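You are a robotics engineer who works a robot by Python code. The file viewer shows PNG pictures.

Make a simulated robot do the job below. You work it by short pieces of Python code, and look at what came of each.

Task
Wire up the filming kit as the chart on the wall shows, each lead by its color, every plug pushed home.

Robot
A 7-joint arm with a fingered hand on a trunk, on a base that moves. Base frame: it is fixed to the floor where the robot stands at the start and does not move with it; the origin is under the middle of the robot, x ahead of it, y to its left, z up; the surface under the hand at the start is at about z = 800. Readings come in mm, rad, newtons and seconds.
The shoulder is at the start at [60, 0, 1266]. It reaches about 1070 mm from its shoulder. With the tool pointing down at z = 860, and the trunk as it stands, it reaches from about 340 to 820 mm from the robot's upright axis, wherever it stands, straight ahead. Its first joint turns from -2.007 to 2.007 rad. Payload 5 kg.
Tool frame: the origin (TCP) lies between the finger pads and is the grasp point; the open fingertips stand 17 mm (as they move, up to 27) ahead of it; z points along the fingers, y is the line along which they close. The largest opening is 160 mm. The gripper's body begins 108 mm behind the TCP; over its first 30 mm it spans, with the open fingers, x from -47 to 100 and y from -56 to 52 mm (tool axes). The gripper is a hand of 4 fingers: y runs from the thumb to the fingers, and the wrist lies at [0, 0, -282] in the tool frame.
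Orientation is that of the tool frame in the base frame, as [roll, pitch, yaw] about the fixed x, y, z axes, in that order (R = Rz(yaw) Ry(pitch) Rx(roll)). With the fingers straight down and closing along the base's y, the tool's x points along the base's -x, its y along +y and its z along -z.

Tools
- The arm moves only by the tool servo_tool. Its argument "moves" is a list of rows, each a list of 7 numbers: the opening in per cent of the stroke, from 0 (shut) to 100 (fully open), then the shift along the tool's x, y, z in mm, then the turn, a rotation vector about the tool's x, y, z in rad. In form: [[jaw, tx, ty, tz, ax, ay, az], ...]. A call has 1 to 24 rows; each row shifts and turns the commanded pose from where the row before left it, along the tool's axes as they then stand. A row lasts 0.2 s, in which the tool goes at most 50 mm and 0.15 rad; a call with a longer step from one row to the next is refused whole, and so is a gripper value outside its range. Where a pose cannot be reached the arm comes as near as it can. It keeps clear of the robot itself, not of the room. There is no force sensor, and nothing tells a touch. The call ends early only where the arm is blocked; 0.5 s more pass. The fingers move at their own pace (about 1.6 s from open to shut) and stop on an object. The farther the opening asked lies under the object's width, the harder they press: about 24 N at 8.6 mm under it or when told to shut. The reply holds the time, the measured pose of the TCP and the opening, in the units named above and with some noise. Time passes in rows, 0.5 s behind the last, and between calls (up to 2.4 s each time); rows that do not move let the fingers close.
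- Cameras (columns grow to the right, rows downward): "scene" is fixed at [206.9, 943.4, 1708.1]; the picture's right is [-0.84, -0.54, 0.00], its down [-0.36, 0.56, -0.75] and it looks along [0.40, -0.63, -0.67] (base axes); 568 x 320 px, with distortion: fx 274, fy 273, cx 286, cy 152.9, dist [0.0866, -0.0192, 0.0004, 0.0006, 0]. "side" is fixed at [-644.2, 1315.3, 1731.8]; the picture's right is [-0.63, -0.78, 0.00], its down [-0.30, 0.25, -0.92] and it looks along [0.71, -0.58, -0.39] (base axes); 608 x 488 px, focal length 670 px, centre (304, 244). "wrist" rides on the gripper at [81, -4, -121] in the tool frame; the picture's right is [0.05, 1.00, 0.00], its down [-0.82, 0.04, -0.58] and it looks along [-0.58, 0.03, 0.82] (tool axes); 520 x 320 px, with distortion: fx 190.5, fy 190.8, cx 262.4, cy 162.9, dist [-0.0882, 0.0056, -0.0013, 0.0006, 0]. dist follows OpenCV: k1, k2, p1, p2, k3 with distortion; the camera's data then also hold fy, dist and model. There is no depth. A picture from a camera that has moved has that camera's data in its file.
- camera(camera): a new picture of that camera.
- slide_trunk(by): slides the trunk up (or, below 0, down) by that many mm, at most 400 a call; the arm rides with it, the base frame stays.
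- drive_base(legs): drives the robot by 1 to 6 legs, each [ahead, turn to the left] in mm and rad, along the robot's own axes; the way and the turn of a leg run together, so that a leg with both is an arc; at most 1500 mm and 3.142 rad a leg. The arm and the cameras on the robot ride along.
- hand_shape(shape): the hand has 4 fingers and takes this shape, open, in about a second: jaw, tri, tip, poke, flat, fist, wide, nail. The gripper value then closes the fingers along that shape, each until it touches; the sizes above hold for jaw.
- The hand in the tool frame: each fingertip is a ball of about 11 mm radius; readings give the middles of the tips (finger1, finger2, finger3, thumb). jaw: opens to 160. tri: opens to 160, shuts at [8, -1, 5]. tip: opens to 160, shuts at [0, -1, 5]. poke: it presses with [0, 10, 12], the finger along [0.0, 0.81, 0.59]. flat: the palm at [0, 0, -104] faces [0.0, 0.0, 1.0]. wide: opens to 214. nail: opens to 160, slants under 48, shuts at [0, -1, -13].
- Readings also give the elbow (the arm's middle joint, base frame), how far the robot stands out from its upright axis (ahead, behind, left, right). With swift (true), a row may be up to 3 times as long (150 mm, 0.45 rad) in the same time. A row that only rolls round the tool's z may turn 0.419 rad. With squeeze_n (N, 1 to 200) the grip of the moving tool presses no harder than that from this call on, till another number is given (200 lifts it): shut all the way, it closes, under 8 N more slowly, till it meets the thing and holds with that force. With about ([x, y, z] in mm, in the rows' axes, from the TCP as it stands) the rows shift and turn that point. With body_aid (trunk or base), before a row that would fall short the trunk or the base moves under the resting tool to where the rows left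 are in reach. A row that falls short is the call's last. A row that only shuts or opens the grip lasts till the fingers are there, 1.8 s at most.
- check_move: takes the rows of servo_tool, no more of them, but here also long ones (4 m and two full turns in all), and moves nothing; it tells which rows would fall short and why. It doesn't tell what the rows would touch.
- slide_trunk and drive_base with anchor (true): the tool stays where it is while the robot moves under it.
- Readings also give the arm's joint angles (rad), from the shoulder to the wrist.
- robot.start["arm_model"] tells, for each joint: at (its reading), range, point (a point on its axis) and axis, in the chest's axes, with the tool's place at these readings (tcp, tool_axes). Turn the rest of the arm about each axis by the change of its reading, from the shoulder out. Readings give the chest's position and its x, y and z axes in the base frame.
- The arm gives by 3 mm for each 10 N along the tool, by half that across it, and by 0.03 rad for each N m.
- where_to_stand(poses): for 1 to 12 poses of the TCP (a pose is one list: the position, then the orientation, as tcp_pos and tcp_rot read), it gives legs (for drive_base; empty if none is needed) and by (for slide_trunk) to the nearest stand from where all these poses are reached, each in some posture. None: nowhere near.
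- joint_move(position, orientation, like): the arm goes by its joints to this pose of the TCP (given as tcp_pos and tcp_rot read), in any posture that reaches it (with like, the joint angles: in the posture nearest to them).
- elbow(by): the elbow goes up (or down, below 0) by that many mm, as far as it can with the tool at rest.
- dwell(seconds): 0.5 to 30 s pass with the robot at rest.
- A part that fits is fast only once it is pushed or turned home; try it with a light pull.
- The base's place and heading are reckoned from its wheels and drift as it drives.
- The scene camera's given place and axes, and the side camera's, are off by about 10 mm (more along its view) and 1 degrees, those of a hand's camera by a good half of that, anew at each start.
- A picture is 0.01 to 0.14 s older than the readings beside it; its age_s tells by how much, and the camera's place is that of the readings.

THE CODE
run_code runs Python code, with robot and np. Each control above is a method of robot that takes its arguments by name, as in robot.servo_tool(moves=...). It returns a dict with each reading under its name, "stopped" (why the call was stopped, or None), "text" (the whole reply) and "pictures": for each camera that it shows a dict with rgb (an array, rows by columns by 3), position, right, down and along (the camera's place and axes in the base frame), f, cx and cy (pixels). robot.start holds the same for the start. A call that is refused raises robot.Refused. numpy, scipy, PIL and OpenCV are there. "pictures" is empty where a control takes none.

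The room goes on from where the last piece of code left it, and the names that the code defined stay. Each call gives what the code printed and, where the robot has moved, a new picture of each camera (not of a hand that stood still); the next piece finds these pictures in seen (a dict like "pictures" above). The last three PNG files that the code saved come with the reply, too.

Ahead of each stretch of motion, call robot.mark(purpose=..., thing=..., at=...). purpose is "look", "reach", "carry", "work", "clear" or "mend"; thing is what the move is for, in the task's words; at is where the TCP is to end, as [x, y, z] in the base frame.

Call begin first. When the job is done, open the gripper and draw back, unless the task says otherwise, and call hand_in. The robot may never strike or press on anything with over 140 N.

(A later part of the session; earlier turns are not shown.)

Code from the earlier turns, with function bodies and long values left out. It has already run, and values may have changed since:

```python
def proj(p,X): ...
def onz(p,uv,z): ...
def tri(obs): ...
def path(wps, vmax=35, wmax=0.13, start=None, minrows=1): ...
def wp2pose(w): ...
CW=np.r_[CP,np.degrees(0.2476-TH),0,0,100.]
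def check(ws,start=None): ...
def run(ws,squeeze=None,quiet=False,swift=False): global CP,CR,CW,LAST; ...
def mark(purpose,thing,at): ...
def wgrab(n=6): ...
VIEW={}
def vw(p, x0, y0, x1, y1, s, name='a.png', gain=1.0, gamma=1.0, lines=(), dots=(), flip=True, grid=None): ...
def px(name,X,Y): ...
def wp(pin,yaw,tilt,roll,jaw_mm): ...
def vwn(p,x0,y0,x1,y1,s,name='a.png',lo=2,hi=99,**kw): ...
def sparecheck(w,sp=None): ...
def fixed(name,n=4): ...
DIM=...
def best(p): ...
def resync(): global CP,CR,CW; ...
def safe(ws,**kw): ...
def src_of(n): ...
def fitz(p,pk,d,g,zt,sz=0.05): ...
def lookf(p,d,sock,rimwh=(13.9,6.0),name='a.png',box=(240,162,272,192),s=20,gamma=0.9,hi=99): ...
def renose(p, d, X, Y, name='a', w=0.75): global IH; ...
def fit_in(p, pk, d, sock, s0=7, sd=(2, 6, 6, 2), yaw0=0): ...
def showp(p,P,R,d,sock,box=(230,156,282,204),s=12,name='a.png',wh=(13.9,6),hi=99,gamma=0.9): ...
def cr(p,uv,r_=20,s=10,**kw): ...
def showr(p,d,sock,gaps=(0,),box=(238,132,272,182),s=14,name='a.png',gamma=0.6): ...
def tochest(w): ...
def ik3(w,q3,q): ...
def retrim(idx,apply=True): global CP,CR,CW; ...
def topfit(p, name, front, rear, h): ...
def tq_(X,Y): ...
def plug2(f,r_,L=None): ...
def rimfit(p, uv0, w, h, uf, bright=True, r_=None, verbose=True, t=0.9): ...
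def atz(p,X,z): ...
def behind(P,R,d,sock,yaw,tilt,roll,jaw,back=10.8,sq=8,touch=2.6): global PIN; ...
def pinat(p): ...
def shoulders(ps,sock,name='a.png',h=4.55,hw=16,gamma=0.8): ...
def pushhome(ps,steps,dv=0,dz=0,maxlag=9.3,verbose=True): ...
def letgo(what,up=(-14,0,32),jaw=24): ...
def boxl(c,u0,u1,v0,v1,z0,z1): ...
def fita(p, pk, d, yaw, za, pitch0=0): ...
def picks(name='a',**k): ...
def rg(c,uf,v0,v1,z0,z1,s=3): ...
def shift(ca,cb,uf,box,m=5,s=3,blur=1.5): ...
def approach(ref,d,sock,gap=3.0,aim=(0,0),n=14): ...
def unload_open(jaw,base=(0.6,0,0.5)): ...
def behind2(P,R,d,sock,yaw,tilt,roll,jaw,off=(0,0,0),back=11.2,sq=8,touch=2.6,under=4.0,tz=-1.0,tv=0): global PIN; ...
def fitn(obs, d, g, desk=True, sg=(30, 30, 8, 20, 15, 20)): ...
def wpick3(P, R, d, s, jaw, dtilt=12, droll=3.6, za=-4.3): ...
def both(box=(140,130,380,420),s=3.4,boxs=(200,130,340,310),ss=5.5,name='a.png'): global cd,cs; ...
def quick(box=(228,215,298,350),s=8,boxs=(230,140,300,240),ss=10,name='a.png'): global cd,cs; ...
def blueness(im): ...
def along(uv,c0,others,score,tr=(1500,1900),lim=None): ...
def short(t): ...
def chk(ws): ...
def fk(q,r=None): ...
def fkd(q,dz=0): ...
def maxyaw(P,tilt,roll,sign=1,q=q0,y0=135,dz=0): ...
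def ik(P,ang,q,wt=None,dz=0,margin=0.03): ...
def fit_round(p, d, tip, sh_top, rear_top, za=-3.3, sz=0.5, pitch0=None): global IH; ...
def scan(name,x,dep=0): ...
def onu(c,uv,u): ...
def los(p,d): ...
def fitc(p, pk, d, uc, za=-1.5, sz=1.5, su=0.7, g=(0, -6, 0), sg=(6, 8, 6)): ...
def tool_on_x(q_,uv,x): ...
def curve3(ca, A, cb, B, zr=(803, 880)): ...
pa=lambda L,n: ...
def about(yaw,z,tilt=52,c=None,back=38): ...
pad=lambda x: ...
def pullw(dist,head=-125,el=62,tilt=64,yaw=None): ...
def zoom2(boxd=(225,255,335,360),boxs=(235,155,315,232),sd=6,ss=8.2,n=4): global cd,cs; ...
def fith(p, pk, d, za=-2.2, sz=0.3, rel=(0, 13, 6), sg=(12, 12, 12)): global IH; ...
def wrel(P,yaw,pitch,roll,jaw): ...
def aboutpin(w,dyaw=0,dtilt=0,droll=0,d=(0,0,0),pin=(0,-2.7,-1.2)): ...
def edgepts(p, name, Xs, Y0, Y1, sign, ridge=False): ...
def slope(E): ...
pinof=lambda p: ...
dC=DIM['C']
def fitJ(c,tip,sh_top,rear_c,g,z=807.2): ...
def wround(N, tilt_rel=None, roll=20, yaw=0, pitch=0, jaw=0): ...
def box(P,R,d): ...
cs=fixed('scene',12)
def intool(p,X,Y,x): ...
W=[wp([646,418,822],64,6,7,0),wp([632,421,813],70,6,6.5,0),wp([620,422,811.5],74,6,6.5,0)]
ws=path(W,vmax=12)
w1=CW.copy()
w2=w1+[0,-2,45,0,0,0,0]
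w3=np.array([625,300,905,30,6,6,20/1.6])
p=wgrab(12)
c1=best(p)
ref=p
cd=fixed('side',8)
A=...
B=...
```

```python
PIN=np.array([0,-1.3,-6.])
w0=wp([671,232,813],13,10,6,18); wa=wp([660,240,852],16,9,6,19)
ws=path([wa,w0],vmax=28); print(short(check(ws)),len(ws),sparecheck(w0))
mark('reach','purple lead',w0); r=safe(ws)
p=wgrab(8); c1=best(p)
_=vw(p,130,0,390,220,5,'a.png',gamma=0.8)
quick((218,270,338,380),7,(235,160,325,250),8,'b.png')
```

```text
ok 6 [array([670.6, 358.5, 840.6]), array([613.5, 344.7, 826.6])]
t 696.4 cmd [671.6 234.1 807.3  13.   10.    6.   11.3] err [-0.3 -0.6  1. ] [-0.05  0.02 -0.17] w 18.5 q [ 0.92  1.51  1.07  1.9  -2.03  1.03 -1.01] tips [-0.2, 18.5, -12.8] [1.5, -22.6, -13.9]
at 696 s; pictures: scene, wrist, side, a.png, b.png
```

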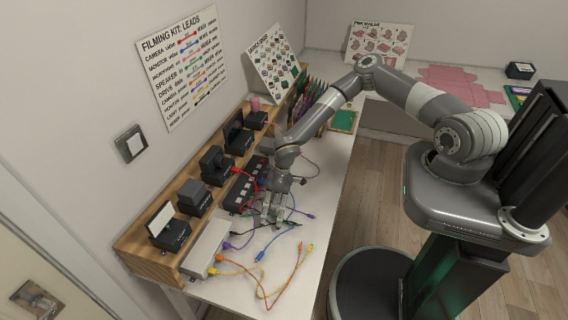

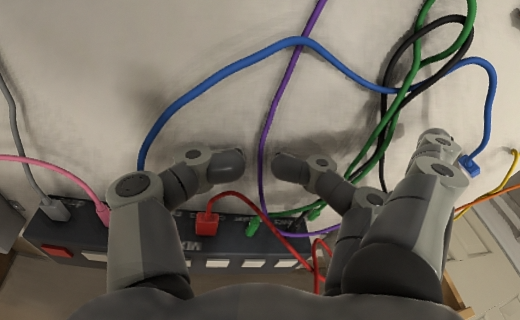

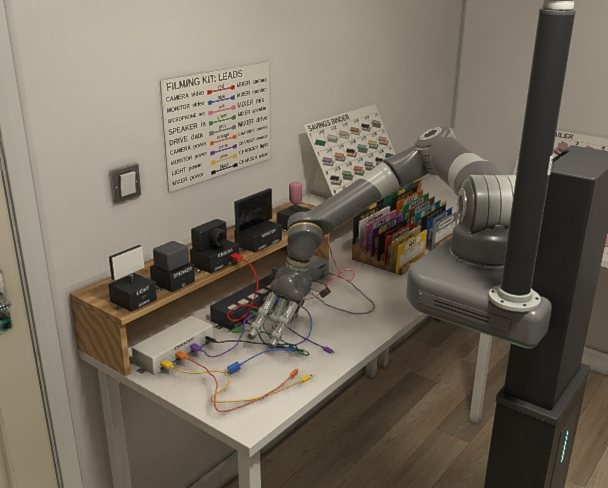

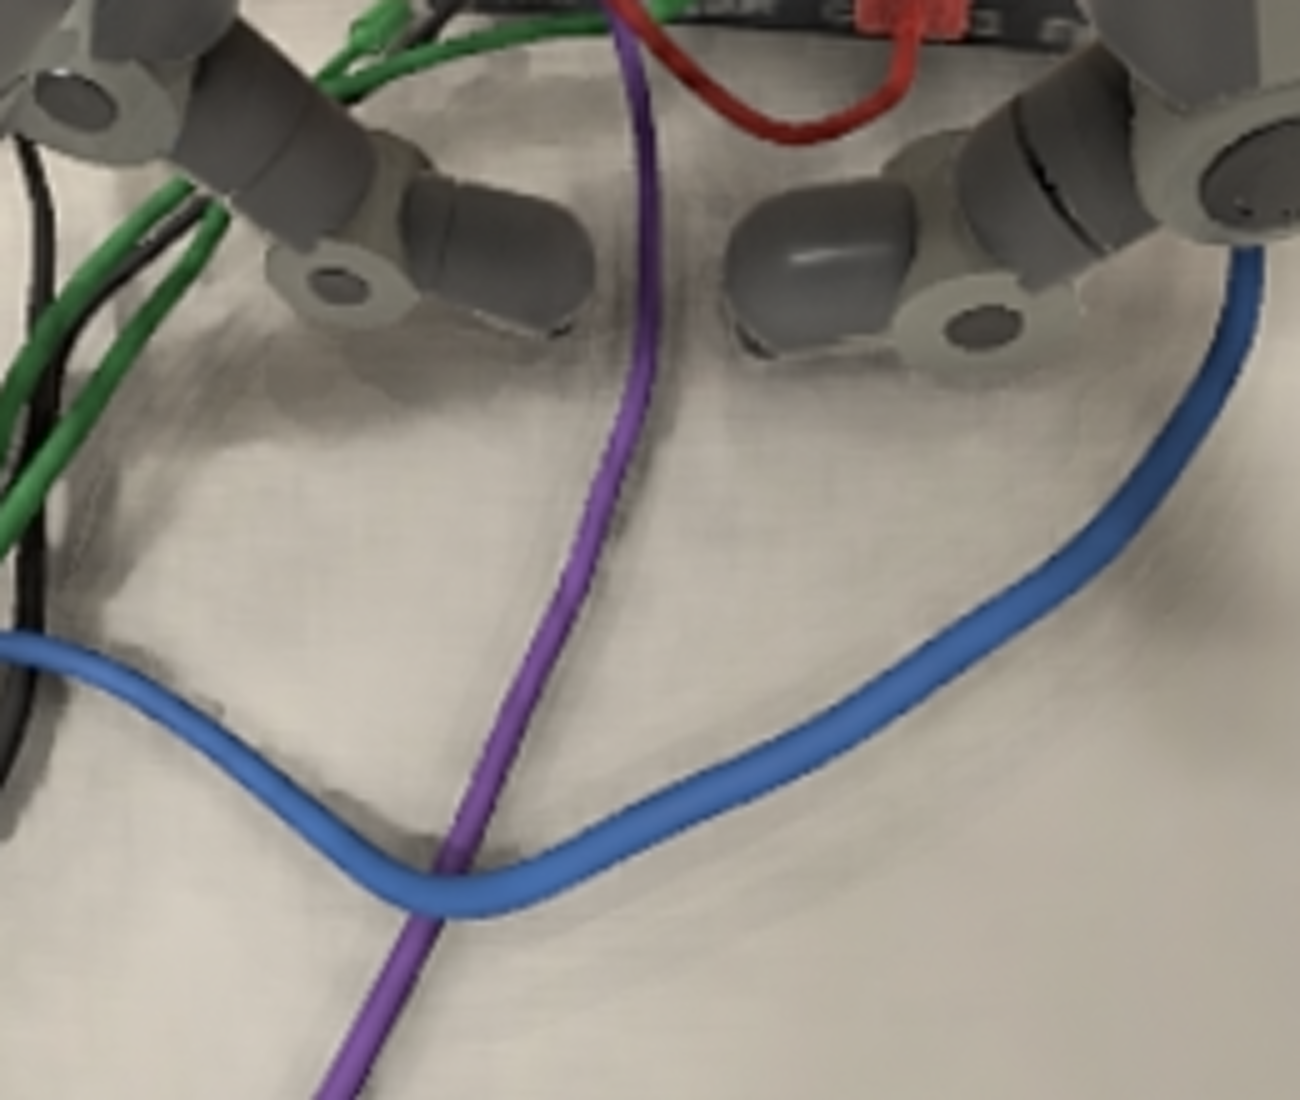

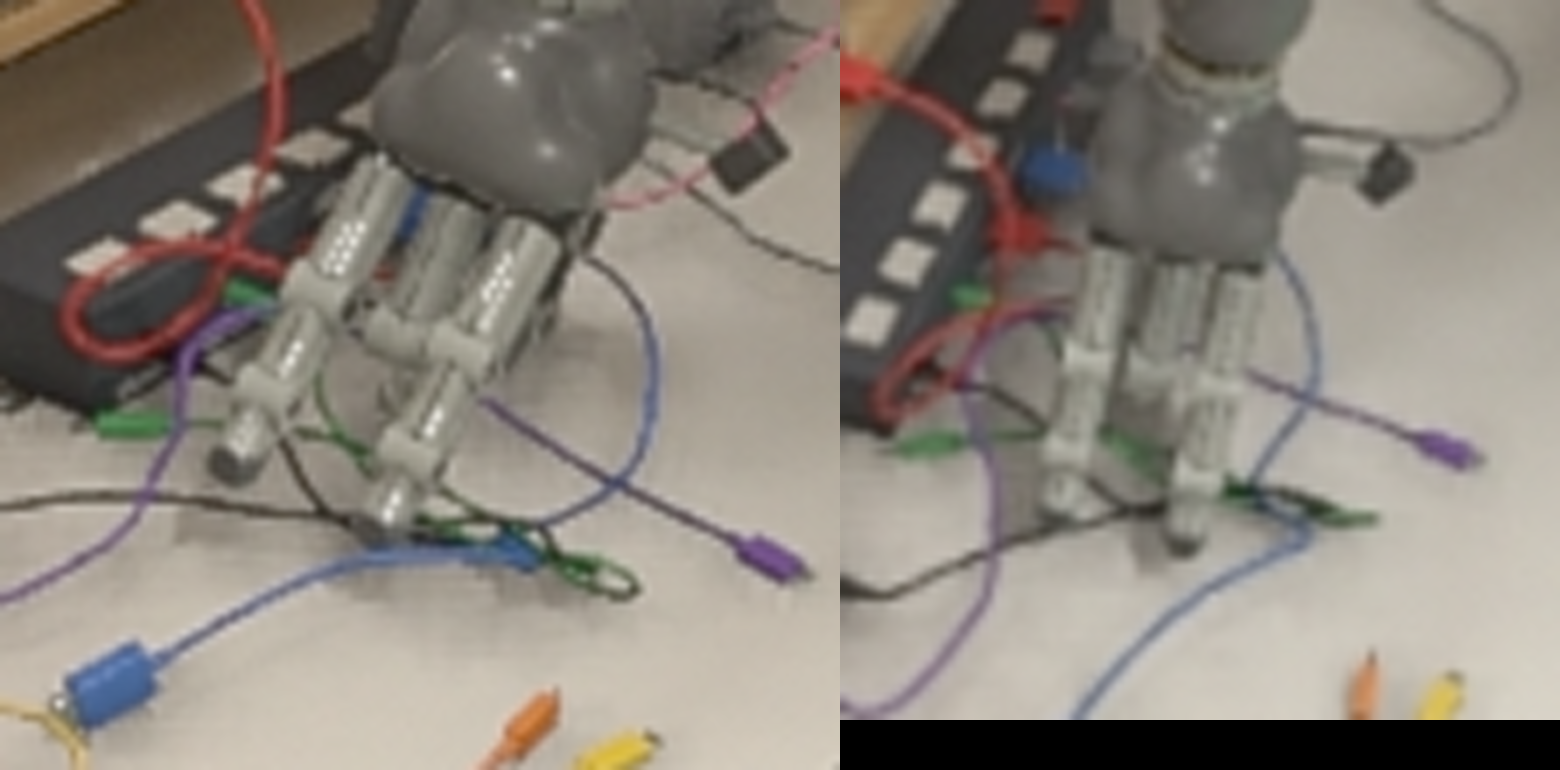

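```python
A=[px('a',*q) for q in [(645,150),(652,260),(645,380)]]
VIEW['x']=(60,0,6,1320,1020,True); Bp=[px('x',*q) for q in [(590,160),(580,300),(560,410),(510,520),(455,625)]]
print(curve3(c1,A,best(ref),Bp).round(1))
w1=CW.copy(); w1[6]=0
W=[wp([673,234,840],12,10,8,0),wp([676,245,900],10,10,8,0),wp([672,255,985],8,10,8,0)]
ws=path(W,start=w1,vmax=22); print(short(check(ws)),len(ws))
run([w1],squeeze=10,quiet=True); mark('carry','purple lead',W[-1]); r=safe(ws)
p=wgrab(8); c1=best(p)
_=vw(p,130,0,390,220,5,'a.png',gamma=0.8)
quick((218,240,338,380),6,(235,150,325,250),8,'b.png')
```

```text
[[691.8 238.8 825.5   0. ]
 [673.9 233.2 818.    0. ]
 [655.9 229.9 810.8   0. ]]
ok 9
t 700.0 cmd [672.7 257.2 979.3   8.   10.    8.    0. ] err [ 1.4 -1.1  3. ] [-0.32 -0.22  0.25] w 0.0 q [ 0.99  1.28  1.35  2.02 -1.78  1.22 -1.03] tips [-0.2, 6.9, -11.1] [0.3, -11.1, -12.5]
at 701 s; pictures: scene, wrist, side, a.png, b.png
```

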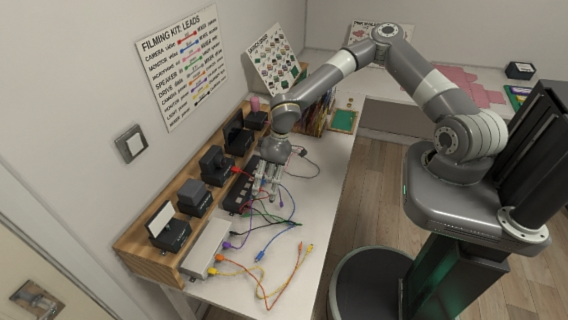

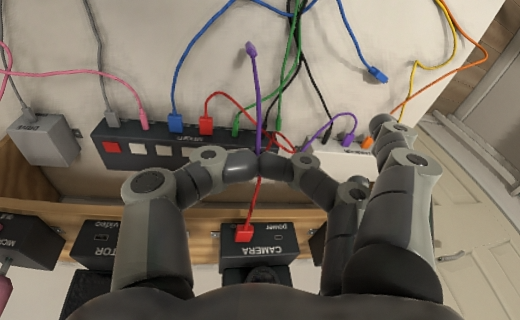

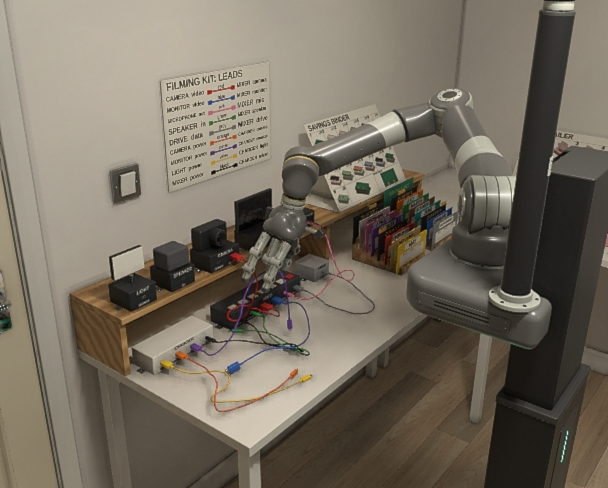

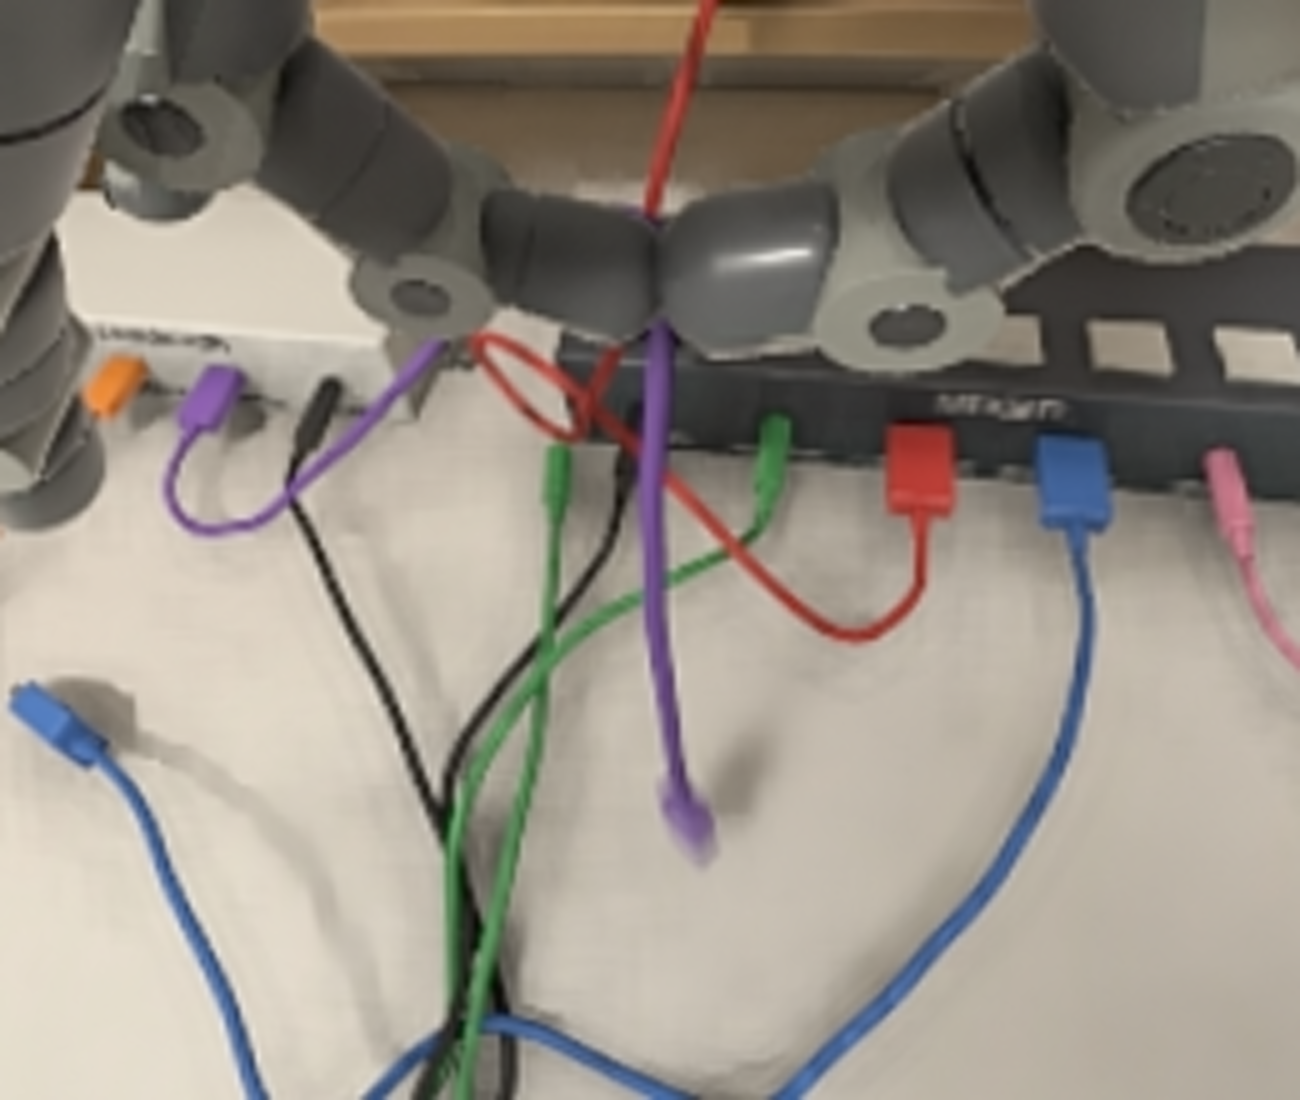

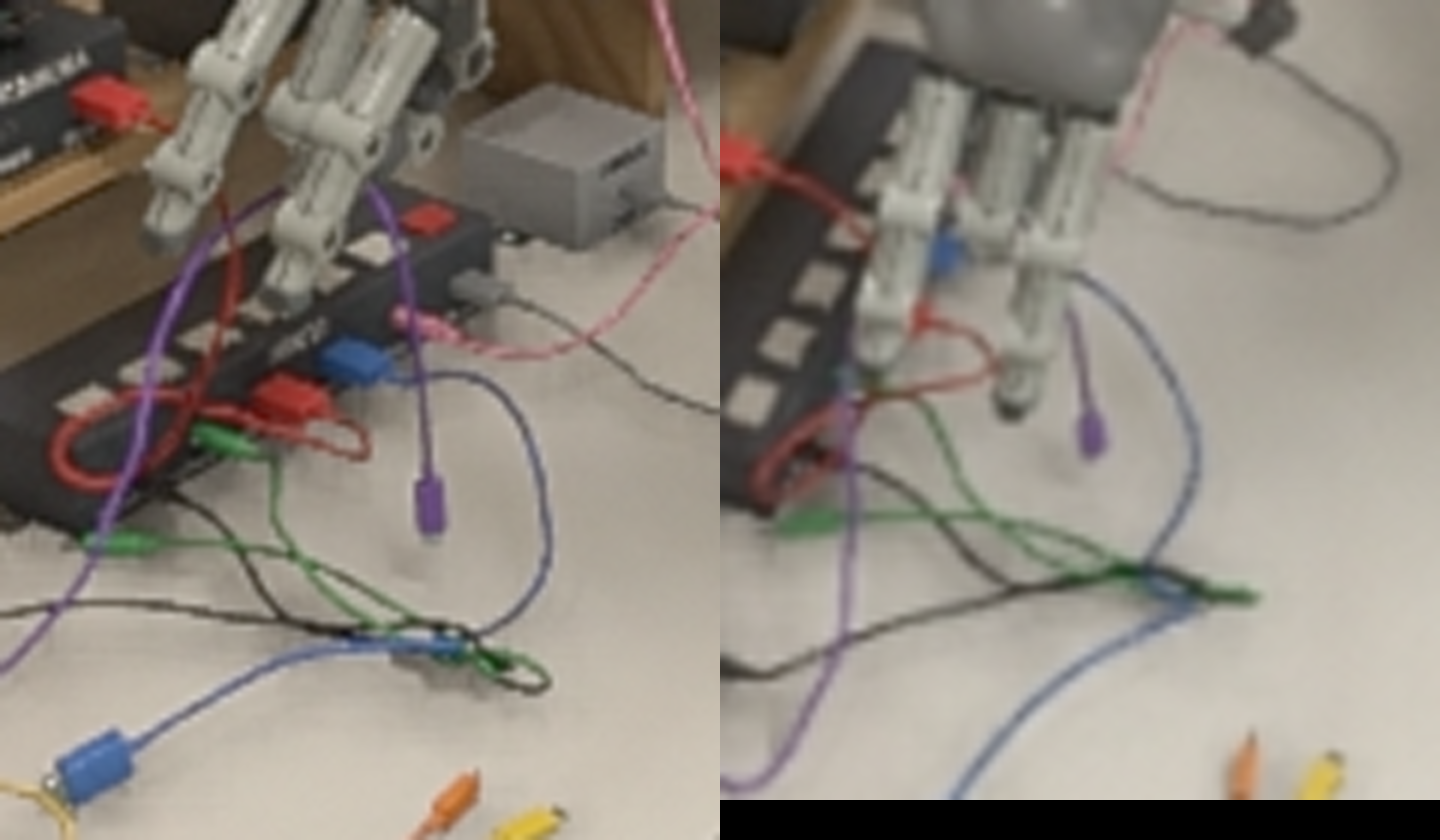

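```python
print(tri([(cd,np.array([218+431/6-.5,240+538/6-.5])),(c1,px('a',703,858))]))
W=[wp([640,265,1003],15,10,7,0),wp([590,272,1000],28,8,6,0),wp([548,268,972],36,6,6,0),wp([560,272,935],38,6,6,0),wp([605,302,885],38,6,6,0),wp([648,333,852],38,6,6,0)]
ws=path(W,vmax=22); print(short(check(ws)),len(ws))
for w in W: print(np.linalg.norm(w[:3]-[742,467,826]).round())
```

```text
(array([633.398, 252.053, 823.518]), [array([0.1, 0. ]), array([0.1, 0.2])])
ok 16
282.0
298.0
310.0
285.0
220.0
164.0
at 701 s; pictures: scene, wrist, side
```

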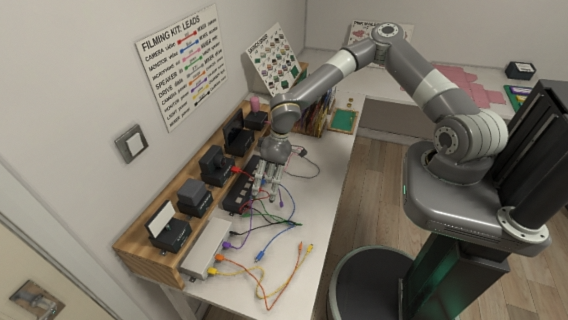

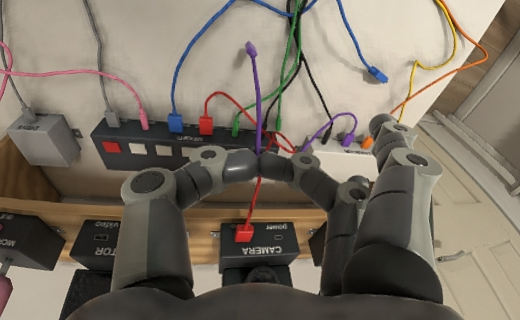

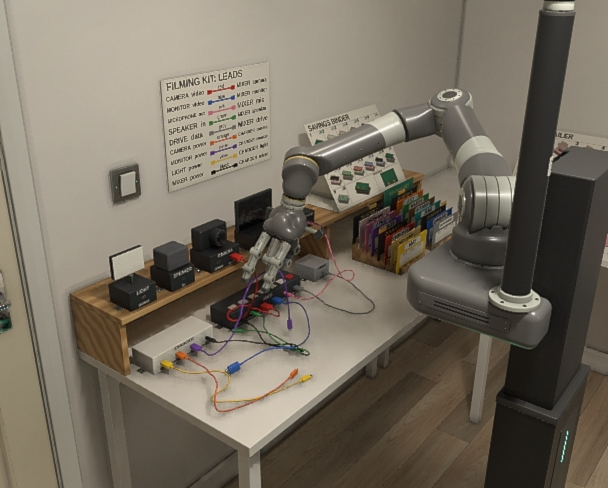

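```python
W=[wp([640,265,1001],15,10,7,0),wp([590,268,998],28,8,6,0),wp([550,264,975],36,6,6,0)]
W2=[wp([556,268,961],37,6,6,0),wp([582,286,947],38,6,6,0),wp([611,306,920],38,6,6,0),wp([634,322,888],38,6,6,0),wp([650,333,852],38,6,6,0)]
ws=path(W,vmax=22); ws2=path(W2,start=W[-1],vmax=22); print(short(check(ws+ws2)),len(ws),len(ws2))
mark('carry','purple lead',W2[-1]); r=safe(ws+ws2)
p=wgrab(8); c1=best(p)
_=vw(p,130,0,390,220,5,'a.png',gamma=0.8)
quick((218,270,348,390),6,(235,150,335,250),8,'b.png')
```

```text
ok 8 10
t 705.1 cmd [649.3 334.9 846.2  38.    6.    6.    0. ] err [ 0.4 -0.8  1.3] [-0.33 -0.1  -0.01] w 0.0 q [ 0.71  1.45  1.13  1.88 -1.85  1.14 -1.4 ] tips [-0.2, 6.9, -11.1] [0.3, -11.1, -12.5]
at 705 s; pictures: scene, wrist, side, a.png, b.png
```

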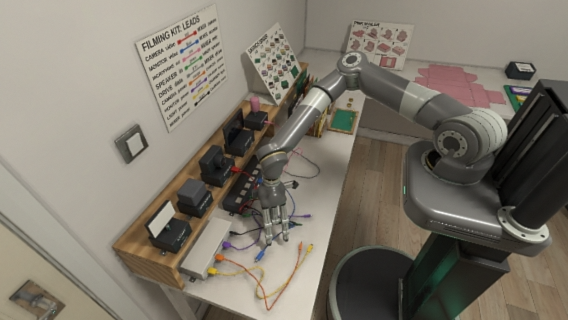

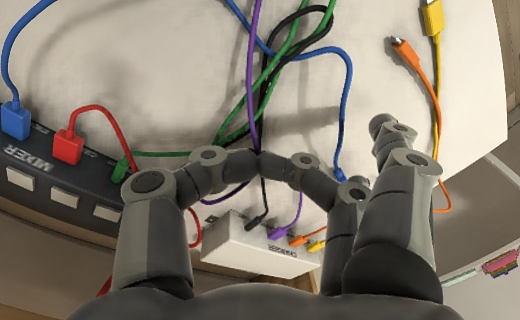

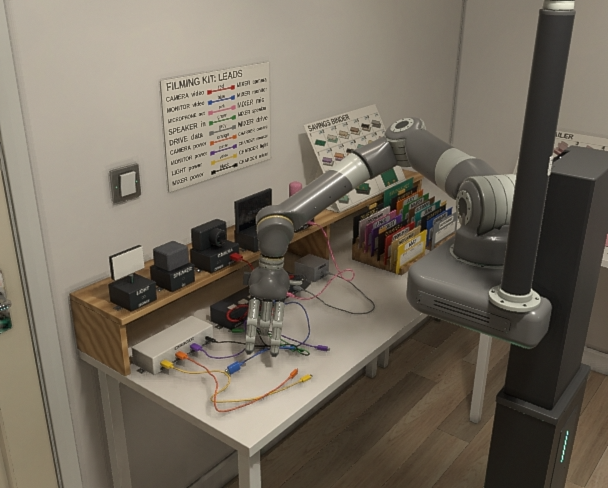

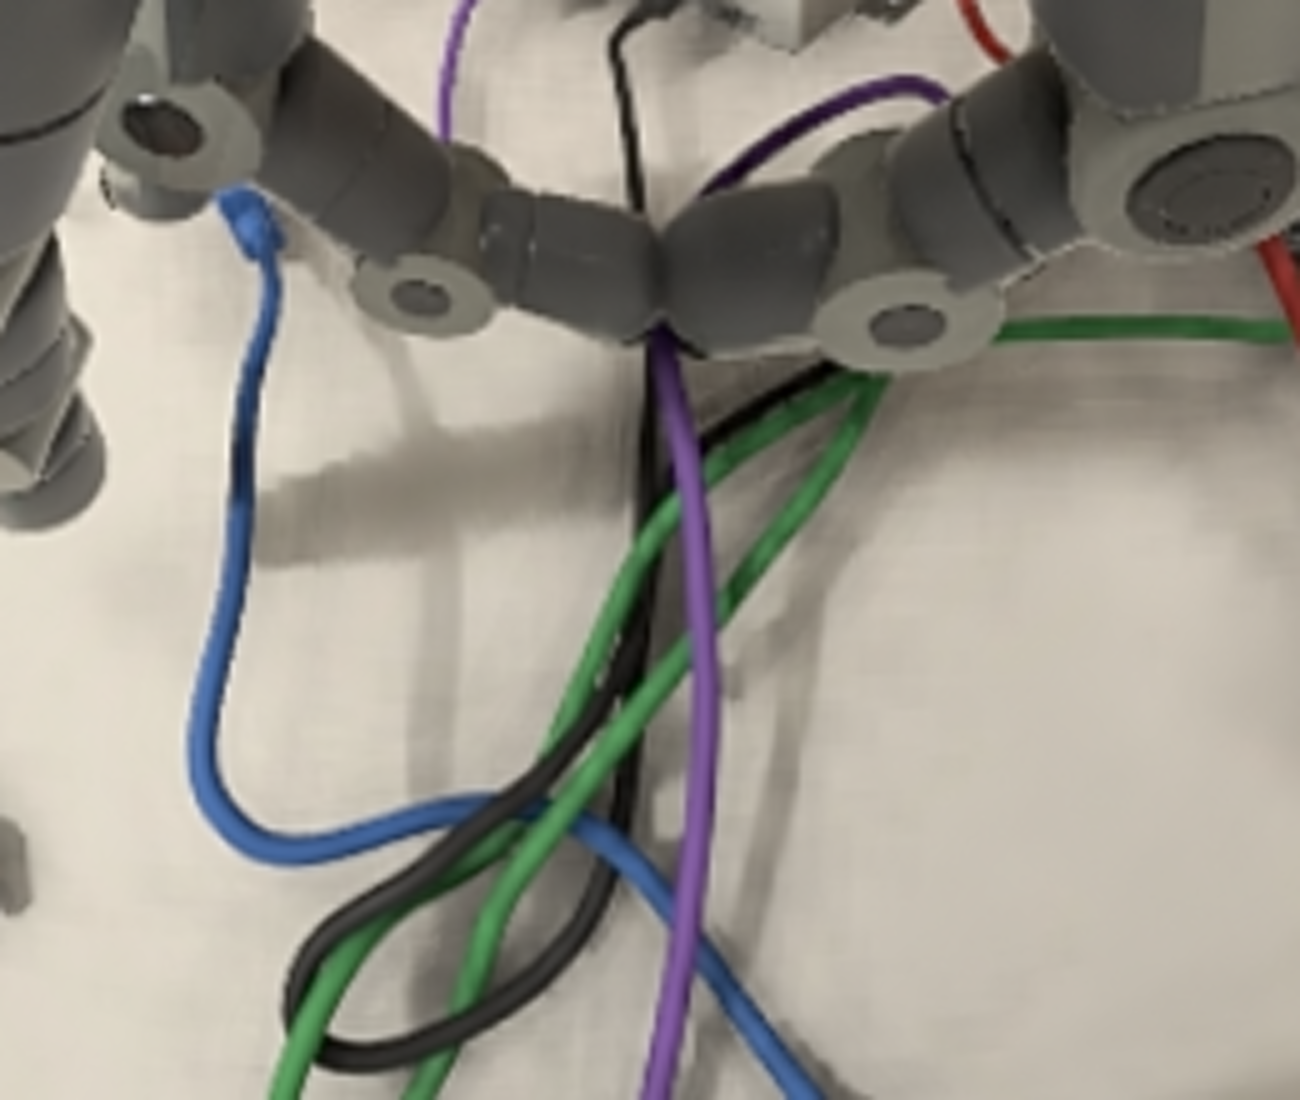

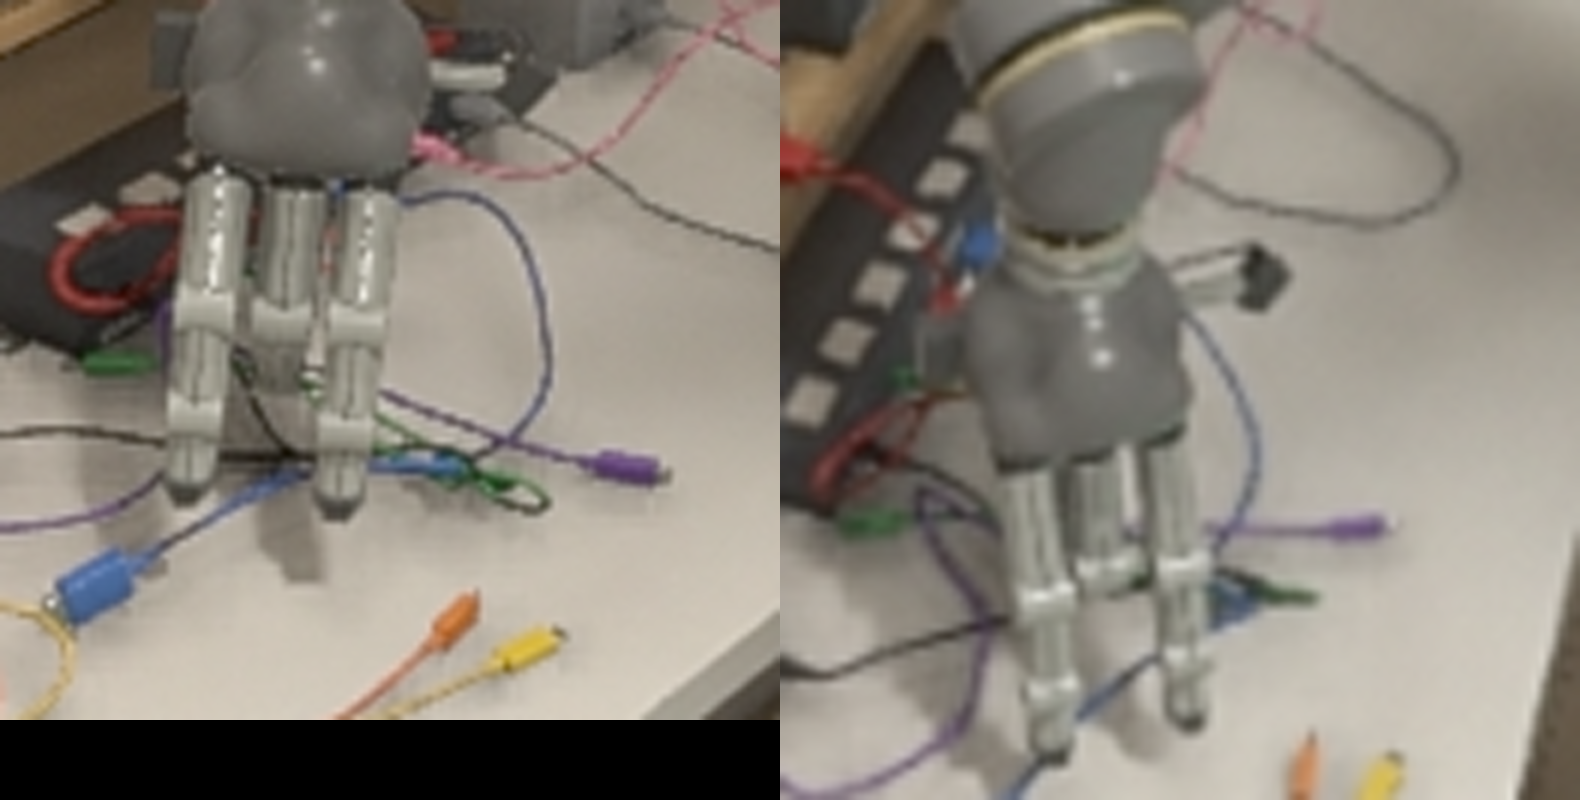

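```python
a_,b_=np.array(onz(cd,np.array([218+592/6-.5,270+464/6-.5]),806)).ravel(),np.array(onz(cd,np.array([218+662/6-.5,270+472/6-.5]),806)).ravel(); print(a_,b_)
print(np.array(onz(cs,np.array([235+(1330-780)/8-.5,150+528/8-.5]),806)).ravel(),np.array(onz(cs,np.array([235+(1388-780)/8-.5,150+524/8-.5]),806)).ravel())
w1=CW.copy(); w1[6]=20/1.6; w2=w1+[-4,-3,30,-3,0,0,0]
w3=np.array([600,295,905,-50,8,7,20/1.6]); w4=np.array([545,262,850,-150,12,7,20/1.6])
ws=path([w2,w3,w4],start=w1,wmax=0.14); print(short(check([w1]+ws)),len(ws))
mark('clear','purple lead',w2); run([w1],squeeze=200,quiet=True); mark('reach','purple plug',w4); r=safe(ws)
p=wgrab(16); c1=best(p)
_=vw(p,235,140,285,200,16,'a.png',gamma=0.8)
quick((218,270,348,390),6,(235,150,335,250),8,'b.png')
```

```text
[544.031 253.999 806.   ] [517.176 240.347 806.   ]
[539.506 255.095 806.   ] [513.263 243.709 806.   ]
ok 25
t 709.8 cmd [595.7 292.  904.6 -58.    8.2   7.   12.5] err [ 0.2 -0.4  2.7] [-0.1  -0.07  0.  ] w 20.4 q [ 0.84  1.44  1.28  2.22 -2.28  1.53  0.44] tips [0.4, 20.5, -12.3] [0.1, -23.3, -14.3]
t 712.6 cmd [ 545.   262.   850.  -150.    12.     7.    12.5] err [ 1.9 -2.5  2.1] [-0.09 -0.04  0.15] w 20.4 q [ 0.82  1.72  1.29  2.06 -2.44  2.    1.69] tips [0.4, 20.5, -12.3] [0.1, -23.3, -14.3]
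at 713 s; pictures: scene, wrist, side, a.png, b.png
```

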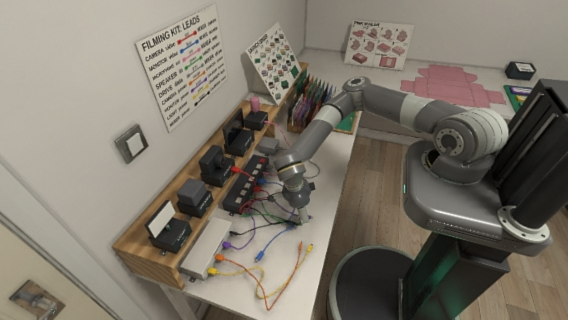

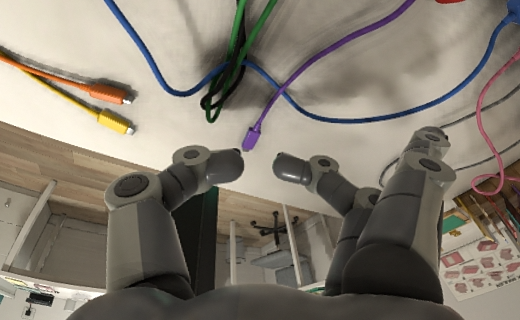

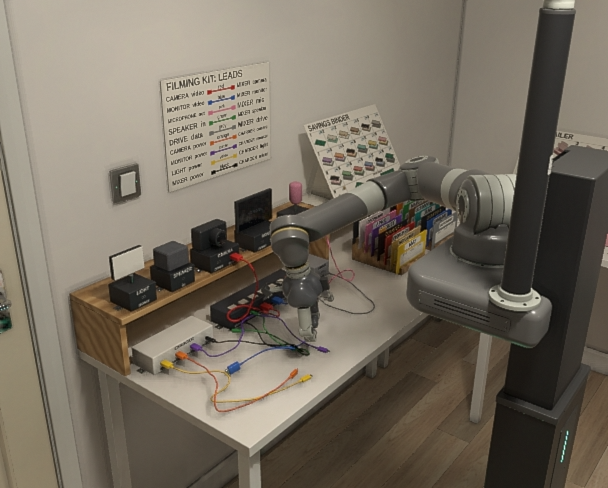

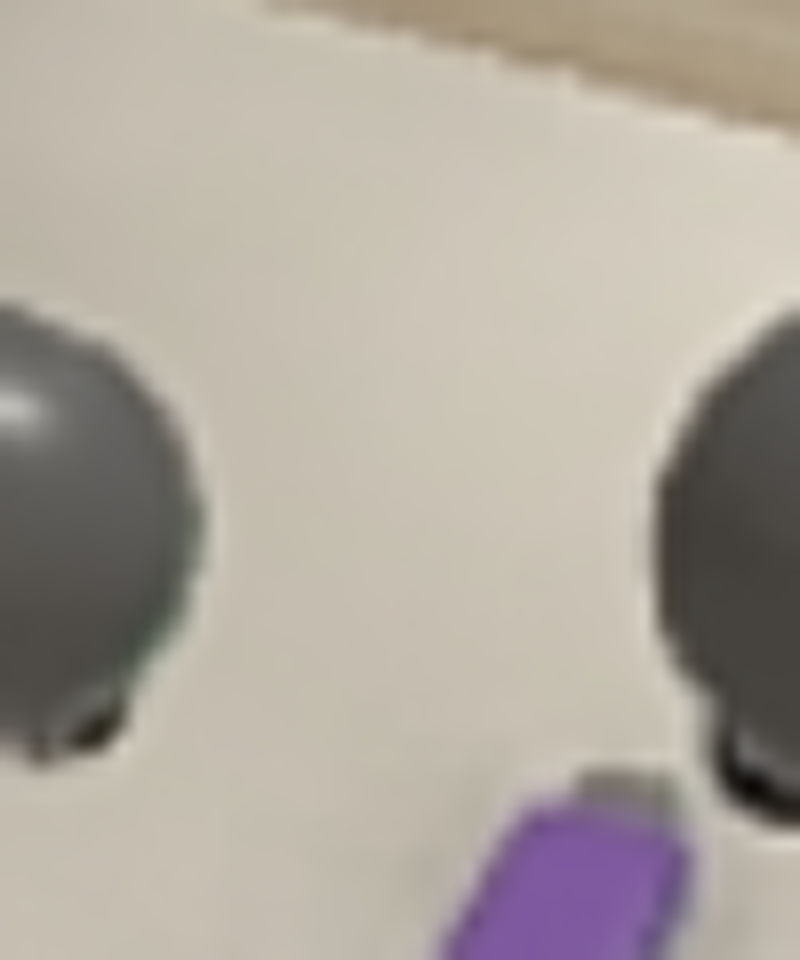

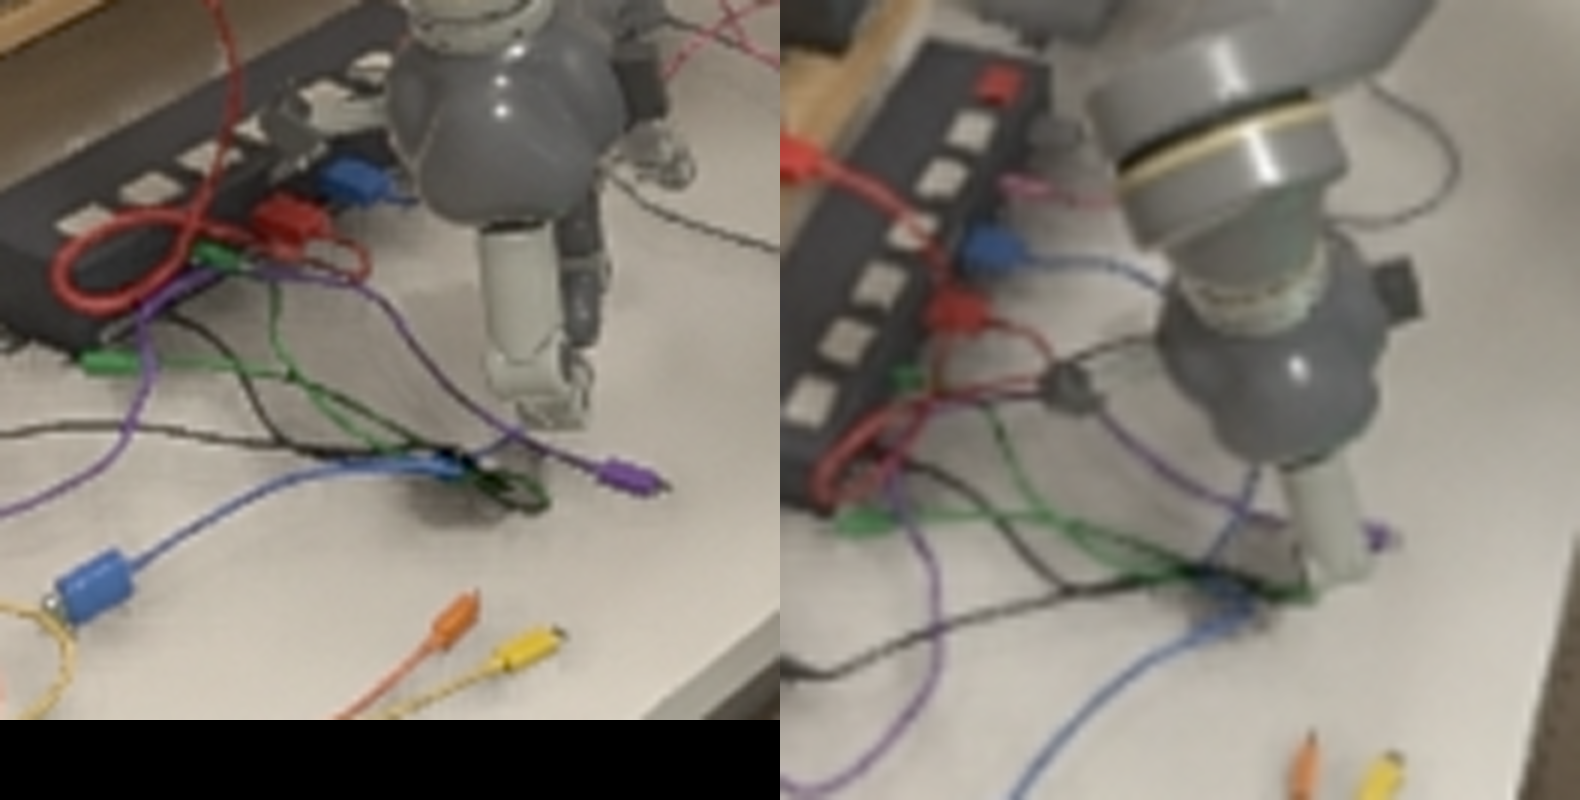

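```python
_=vwn(p,234,114,270,158,24,'a.png',gamma=0.8)
_=vw(p,180,0,420,160,6,'b.png',gamma=0.8)
_=vw(p,70,70,150,145,12,'c.png',gamma=0.8)
```

```text
at 713 s; pictures: a.png, b.png, c.png
```

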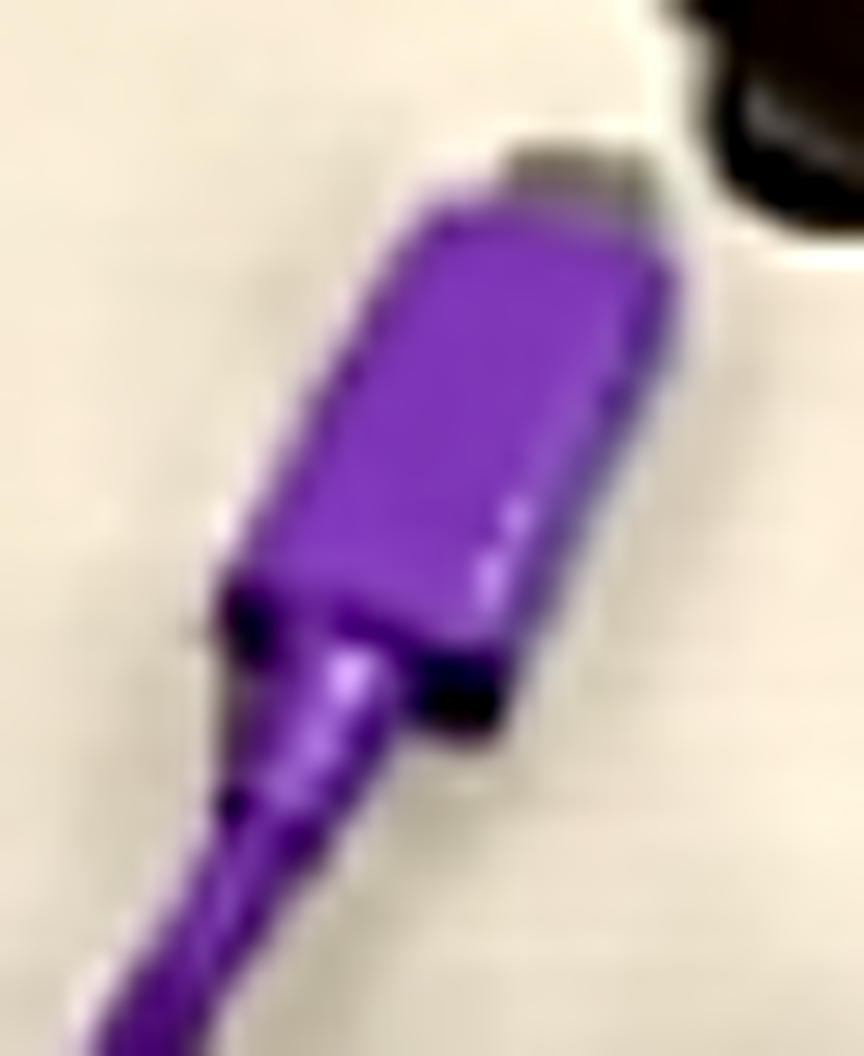

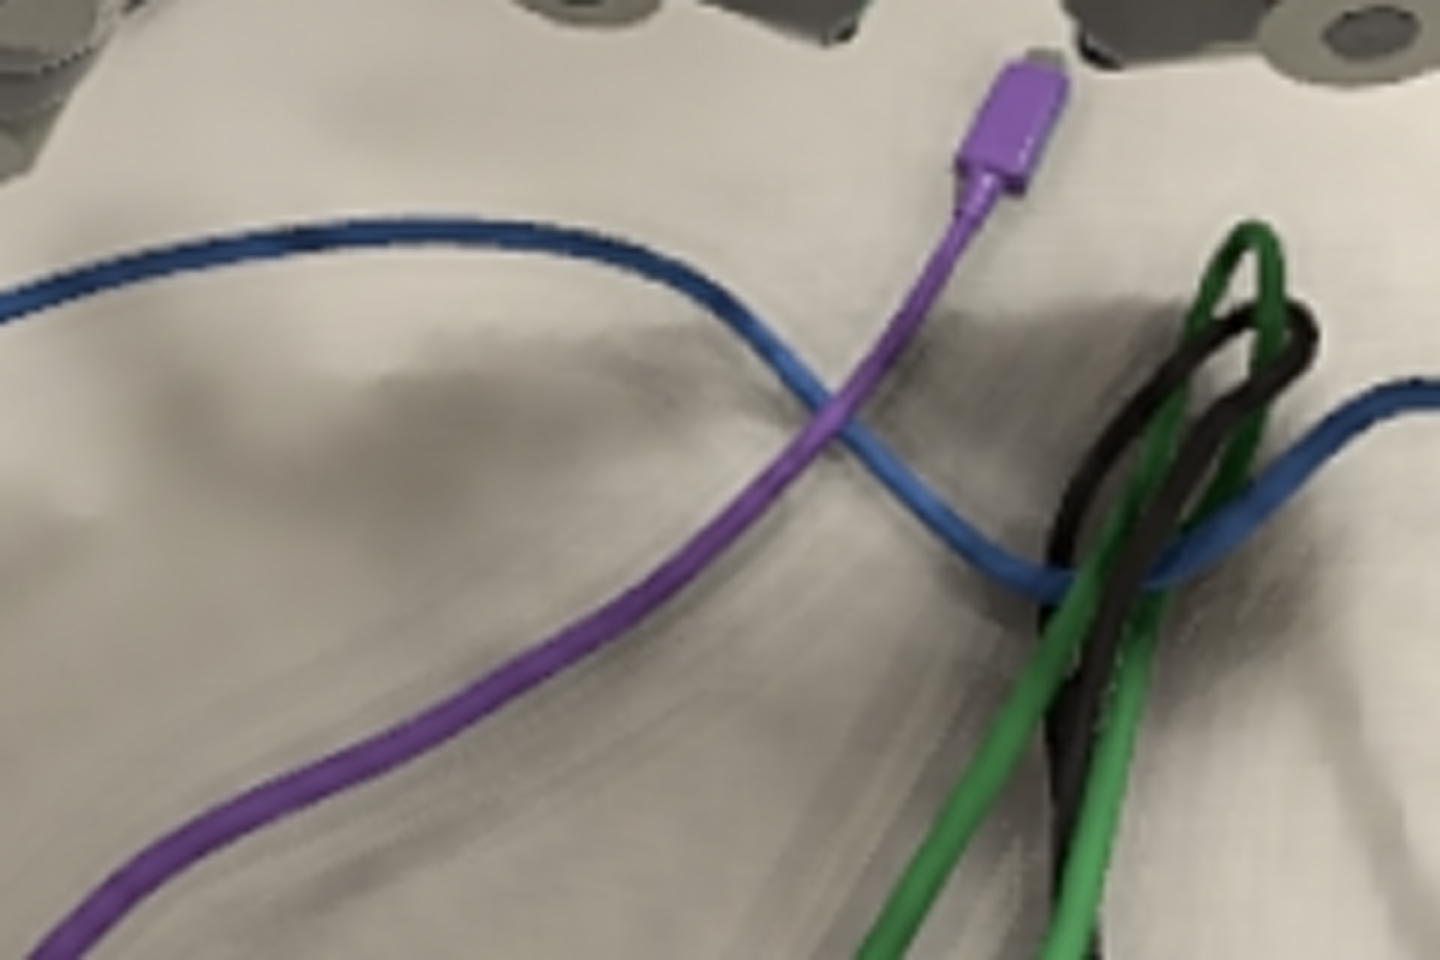

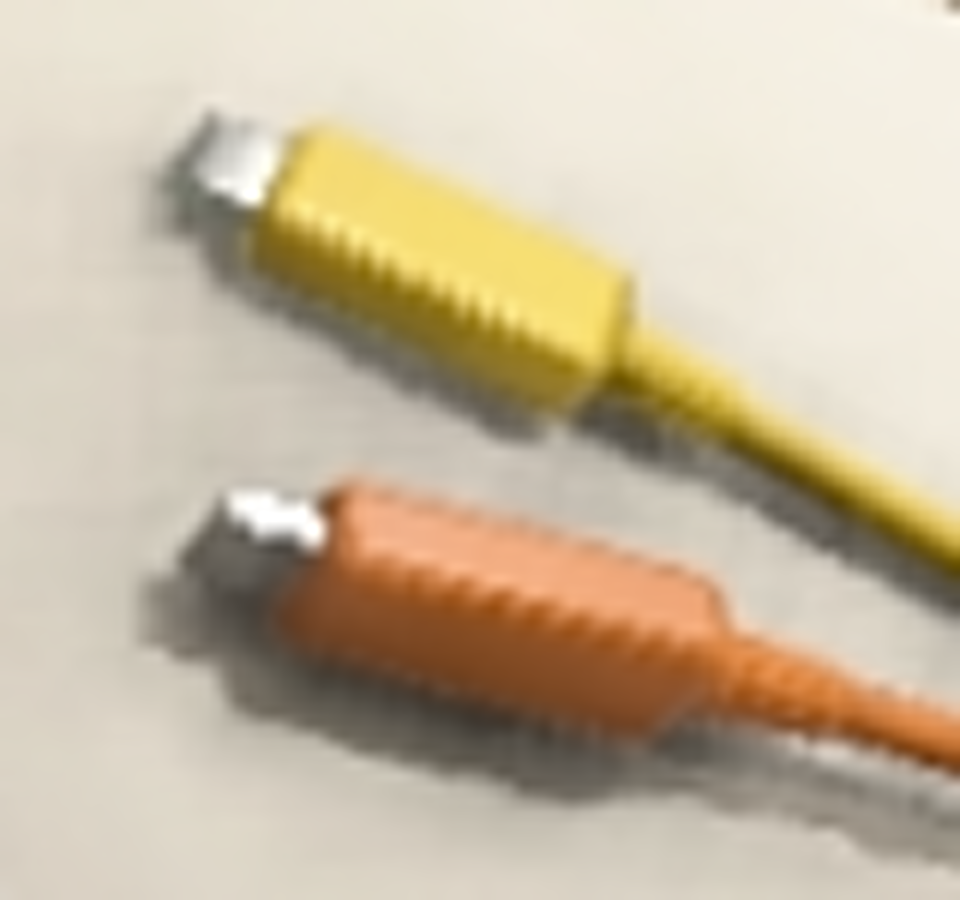

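```python
ref=p; d=dC.copy(); print(DIM['C'],dC)
pk=picks('a',flt=(432,185),frt=(680,235),rlt=(218,575),rrt=(505,655),rrb=(492,752))
P,R=fitn([(c1,pk,0.3)],d,np.array([515,255,805.5,-172,0,0.]))
b=vwn(p,234,114,270,158,16,'a.png',gamma=0.8,lines=[(proj(c1,l),(0,255,0)) for l in box(P,R,d)])
w0=wpick3(P,R,d,6.5,17,dtilt=14,droll=6,za=-3.0); print(w0.round(1), sparecheck(w0))
Pw,Rw,_=wp2pose(w0); print('thumb DIP',(Pw+Rw@[0,-47,-19]).round(1),'PIP',(Pw+Rw@[0,-70,-57]).round(1))
```

```text
[24.8  12.1   6.    7.1   8.2   2.5   0.9   0.45] [24.8  12.1   6.    7.1   8.2   2.5   0.9   0.45]
shoulder [514.6 252.5 805.7] ang [-168.9   -2.     2.3] rear [538.9 257.3 806.6] cost 2.8
[ 532.4  253.6  803.7 -169.2   12.     8.3   10.6] [array([529.2, 131.2, 841.1]), array([586.5, 141.8, 826.8])]
thumb DIP [527.  302.6 815.3] PIP [529.5 331.8 848.8]
at 713 s; pictures: a.png
```

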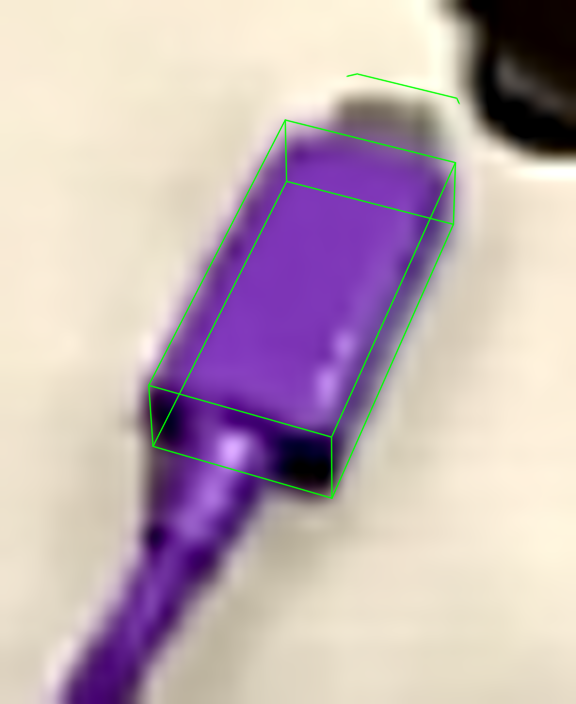

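```python
VIEW['w']=(180,0,6,1440,960,True)
_=vw(cd,285,335,315,362,30,'b.png',flip=False,gamma=0.7)
print(tri([(c1,px('w',1252,230)),(cd,np.array([218+547/6-.5,270+497/6-.5]))]))
for q in [(1200,310),(1275,290),(1170,400),(1305,330),(1070,510)]: print(q,[np.array(onz(c1,px('w',*q),z)).ravel().round(0) for z in (804,815,825)])
```

```text
(array([533.961, 300.216, 816.129]), [array([0.5, 0.9]), array([-0.3,  0.2])])
(1200, 310) [array([543., 297., 804.]), array([550., 300., 815.]), array([556., 302., 825.])]
(1275, 290) [array([535., 306., 804.]), array([542., 308., 815.]), array([548., 309., 825.])]
(1170, 400) [array([559., 300., 804.]), array([564., 302., 815.]), array([569., 304., 825.])]
(1305, 330) [array([539., 312., 804.]), array([546., 314., 815.]), array([552., 315., 825.])]
(1070, 510) [array([580., 295., 804.]), array([584., 298., 815.]), array([587., 300., 825.])]
at 713 s; pictures: b.png
```

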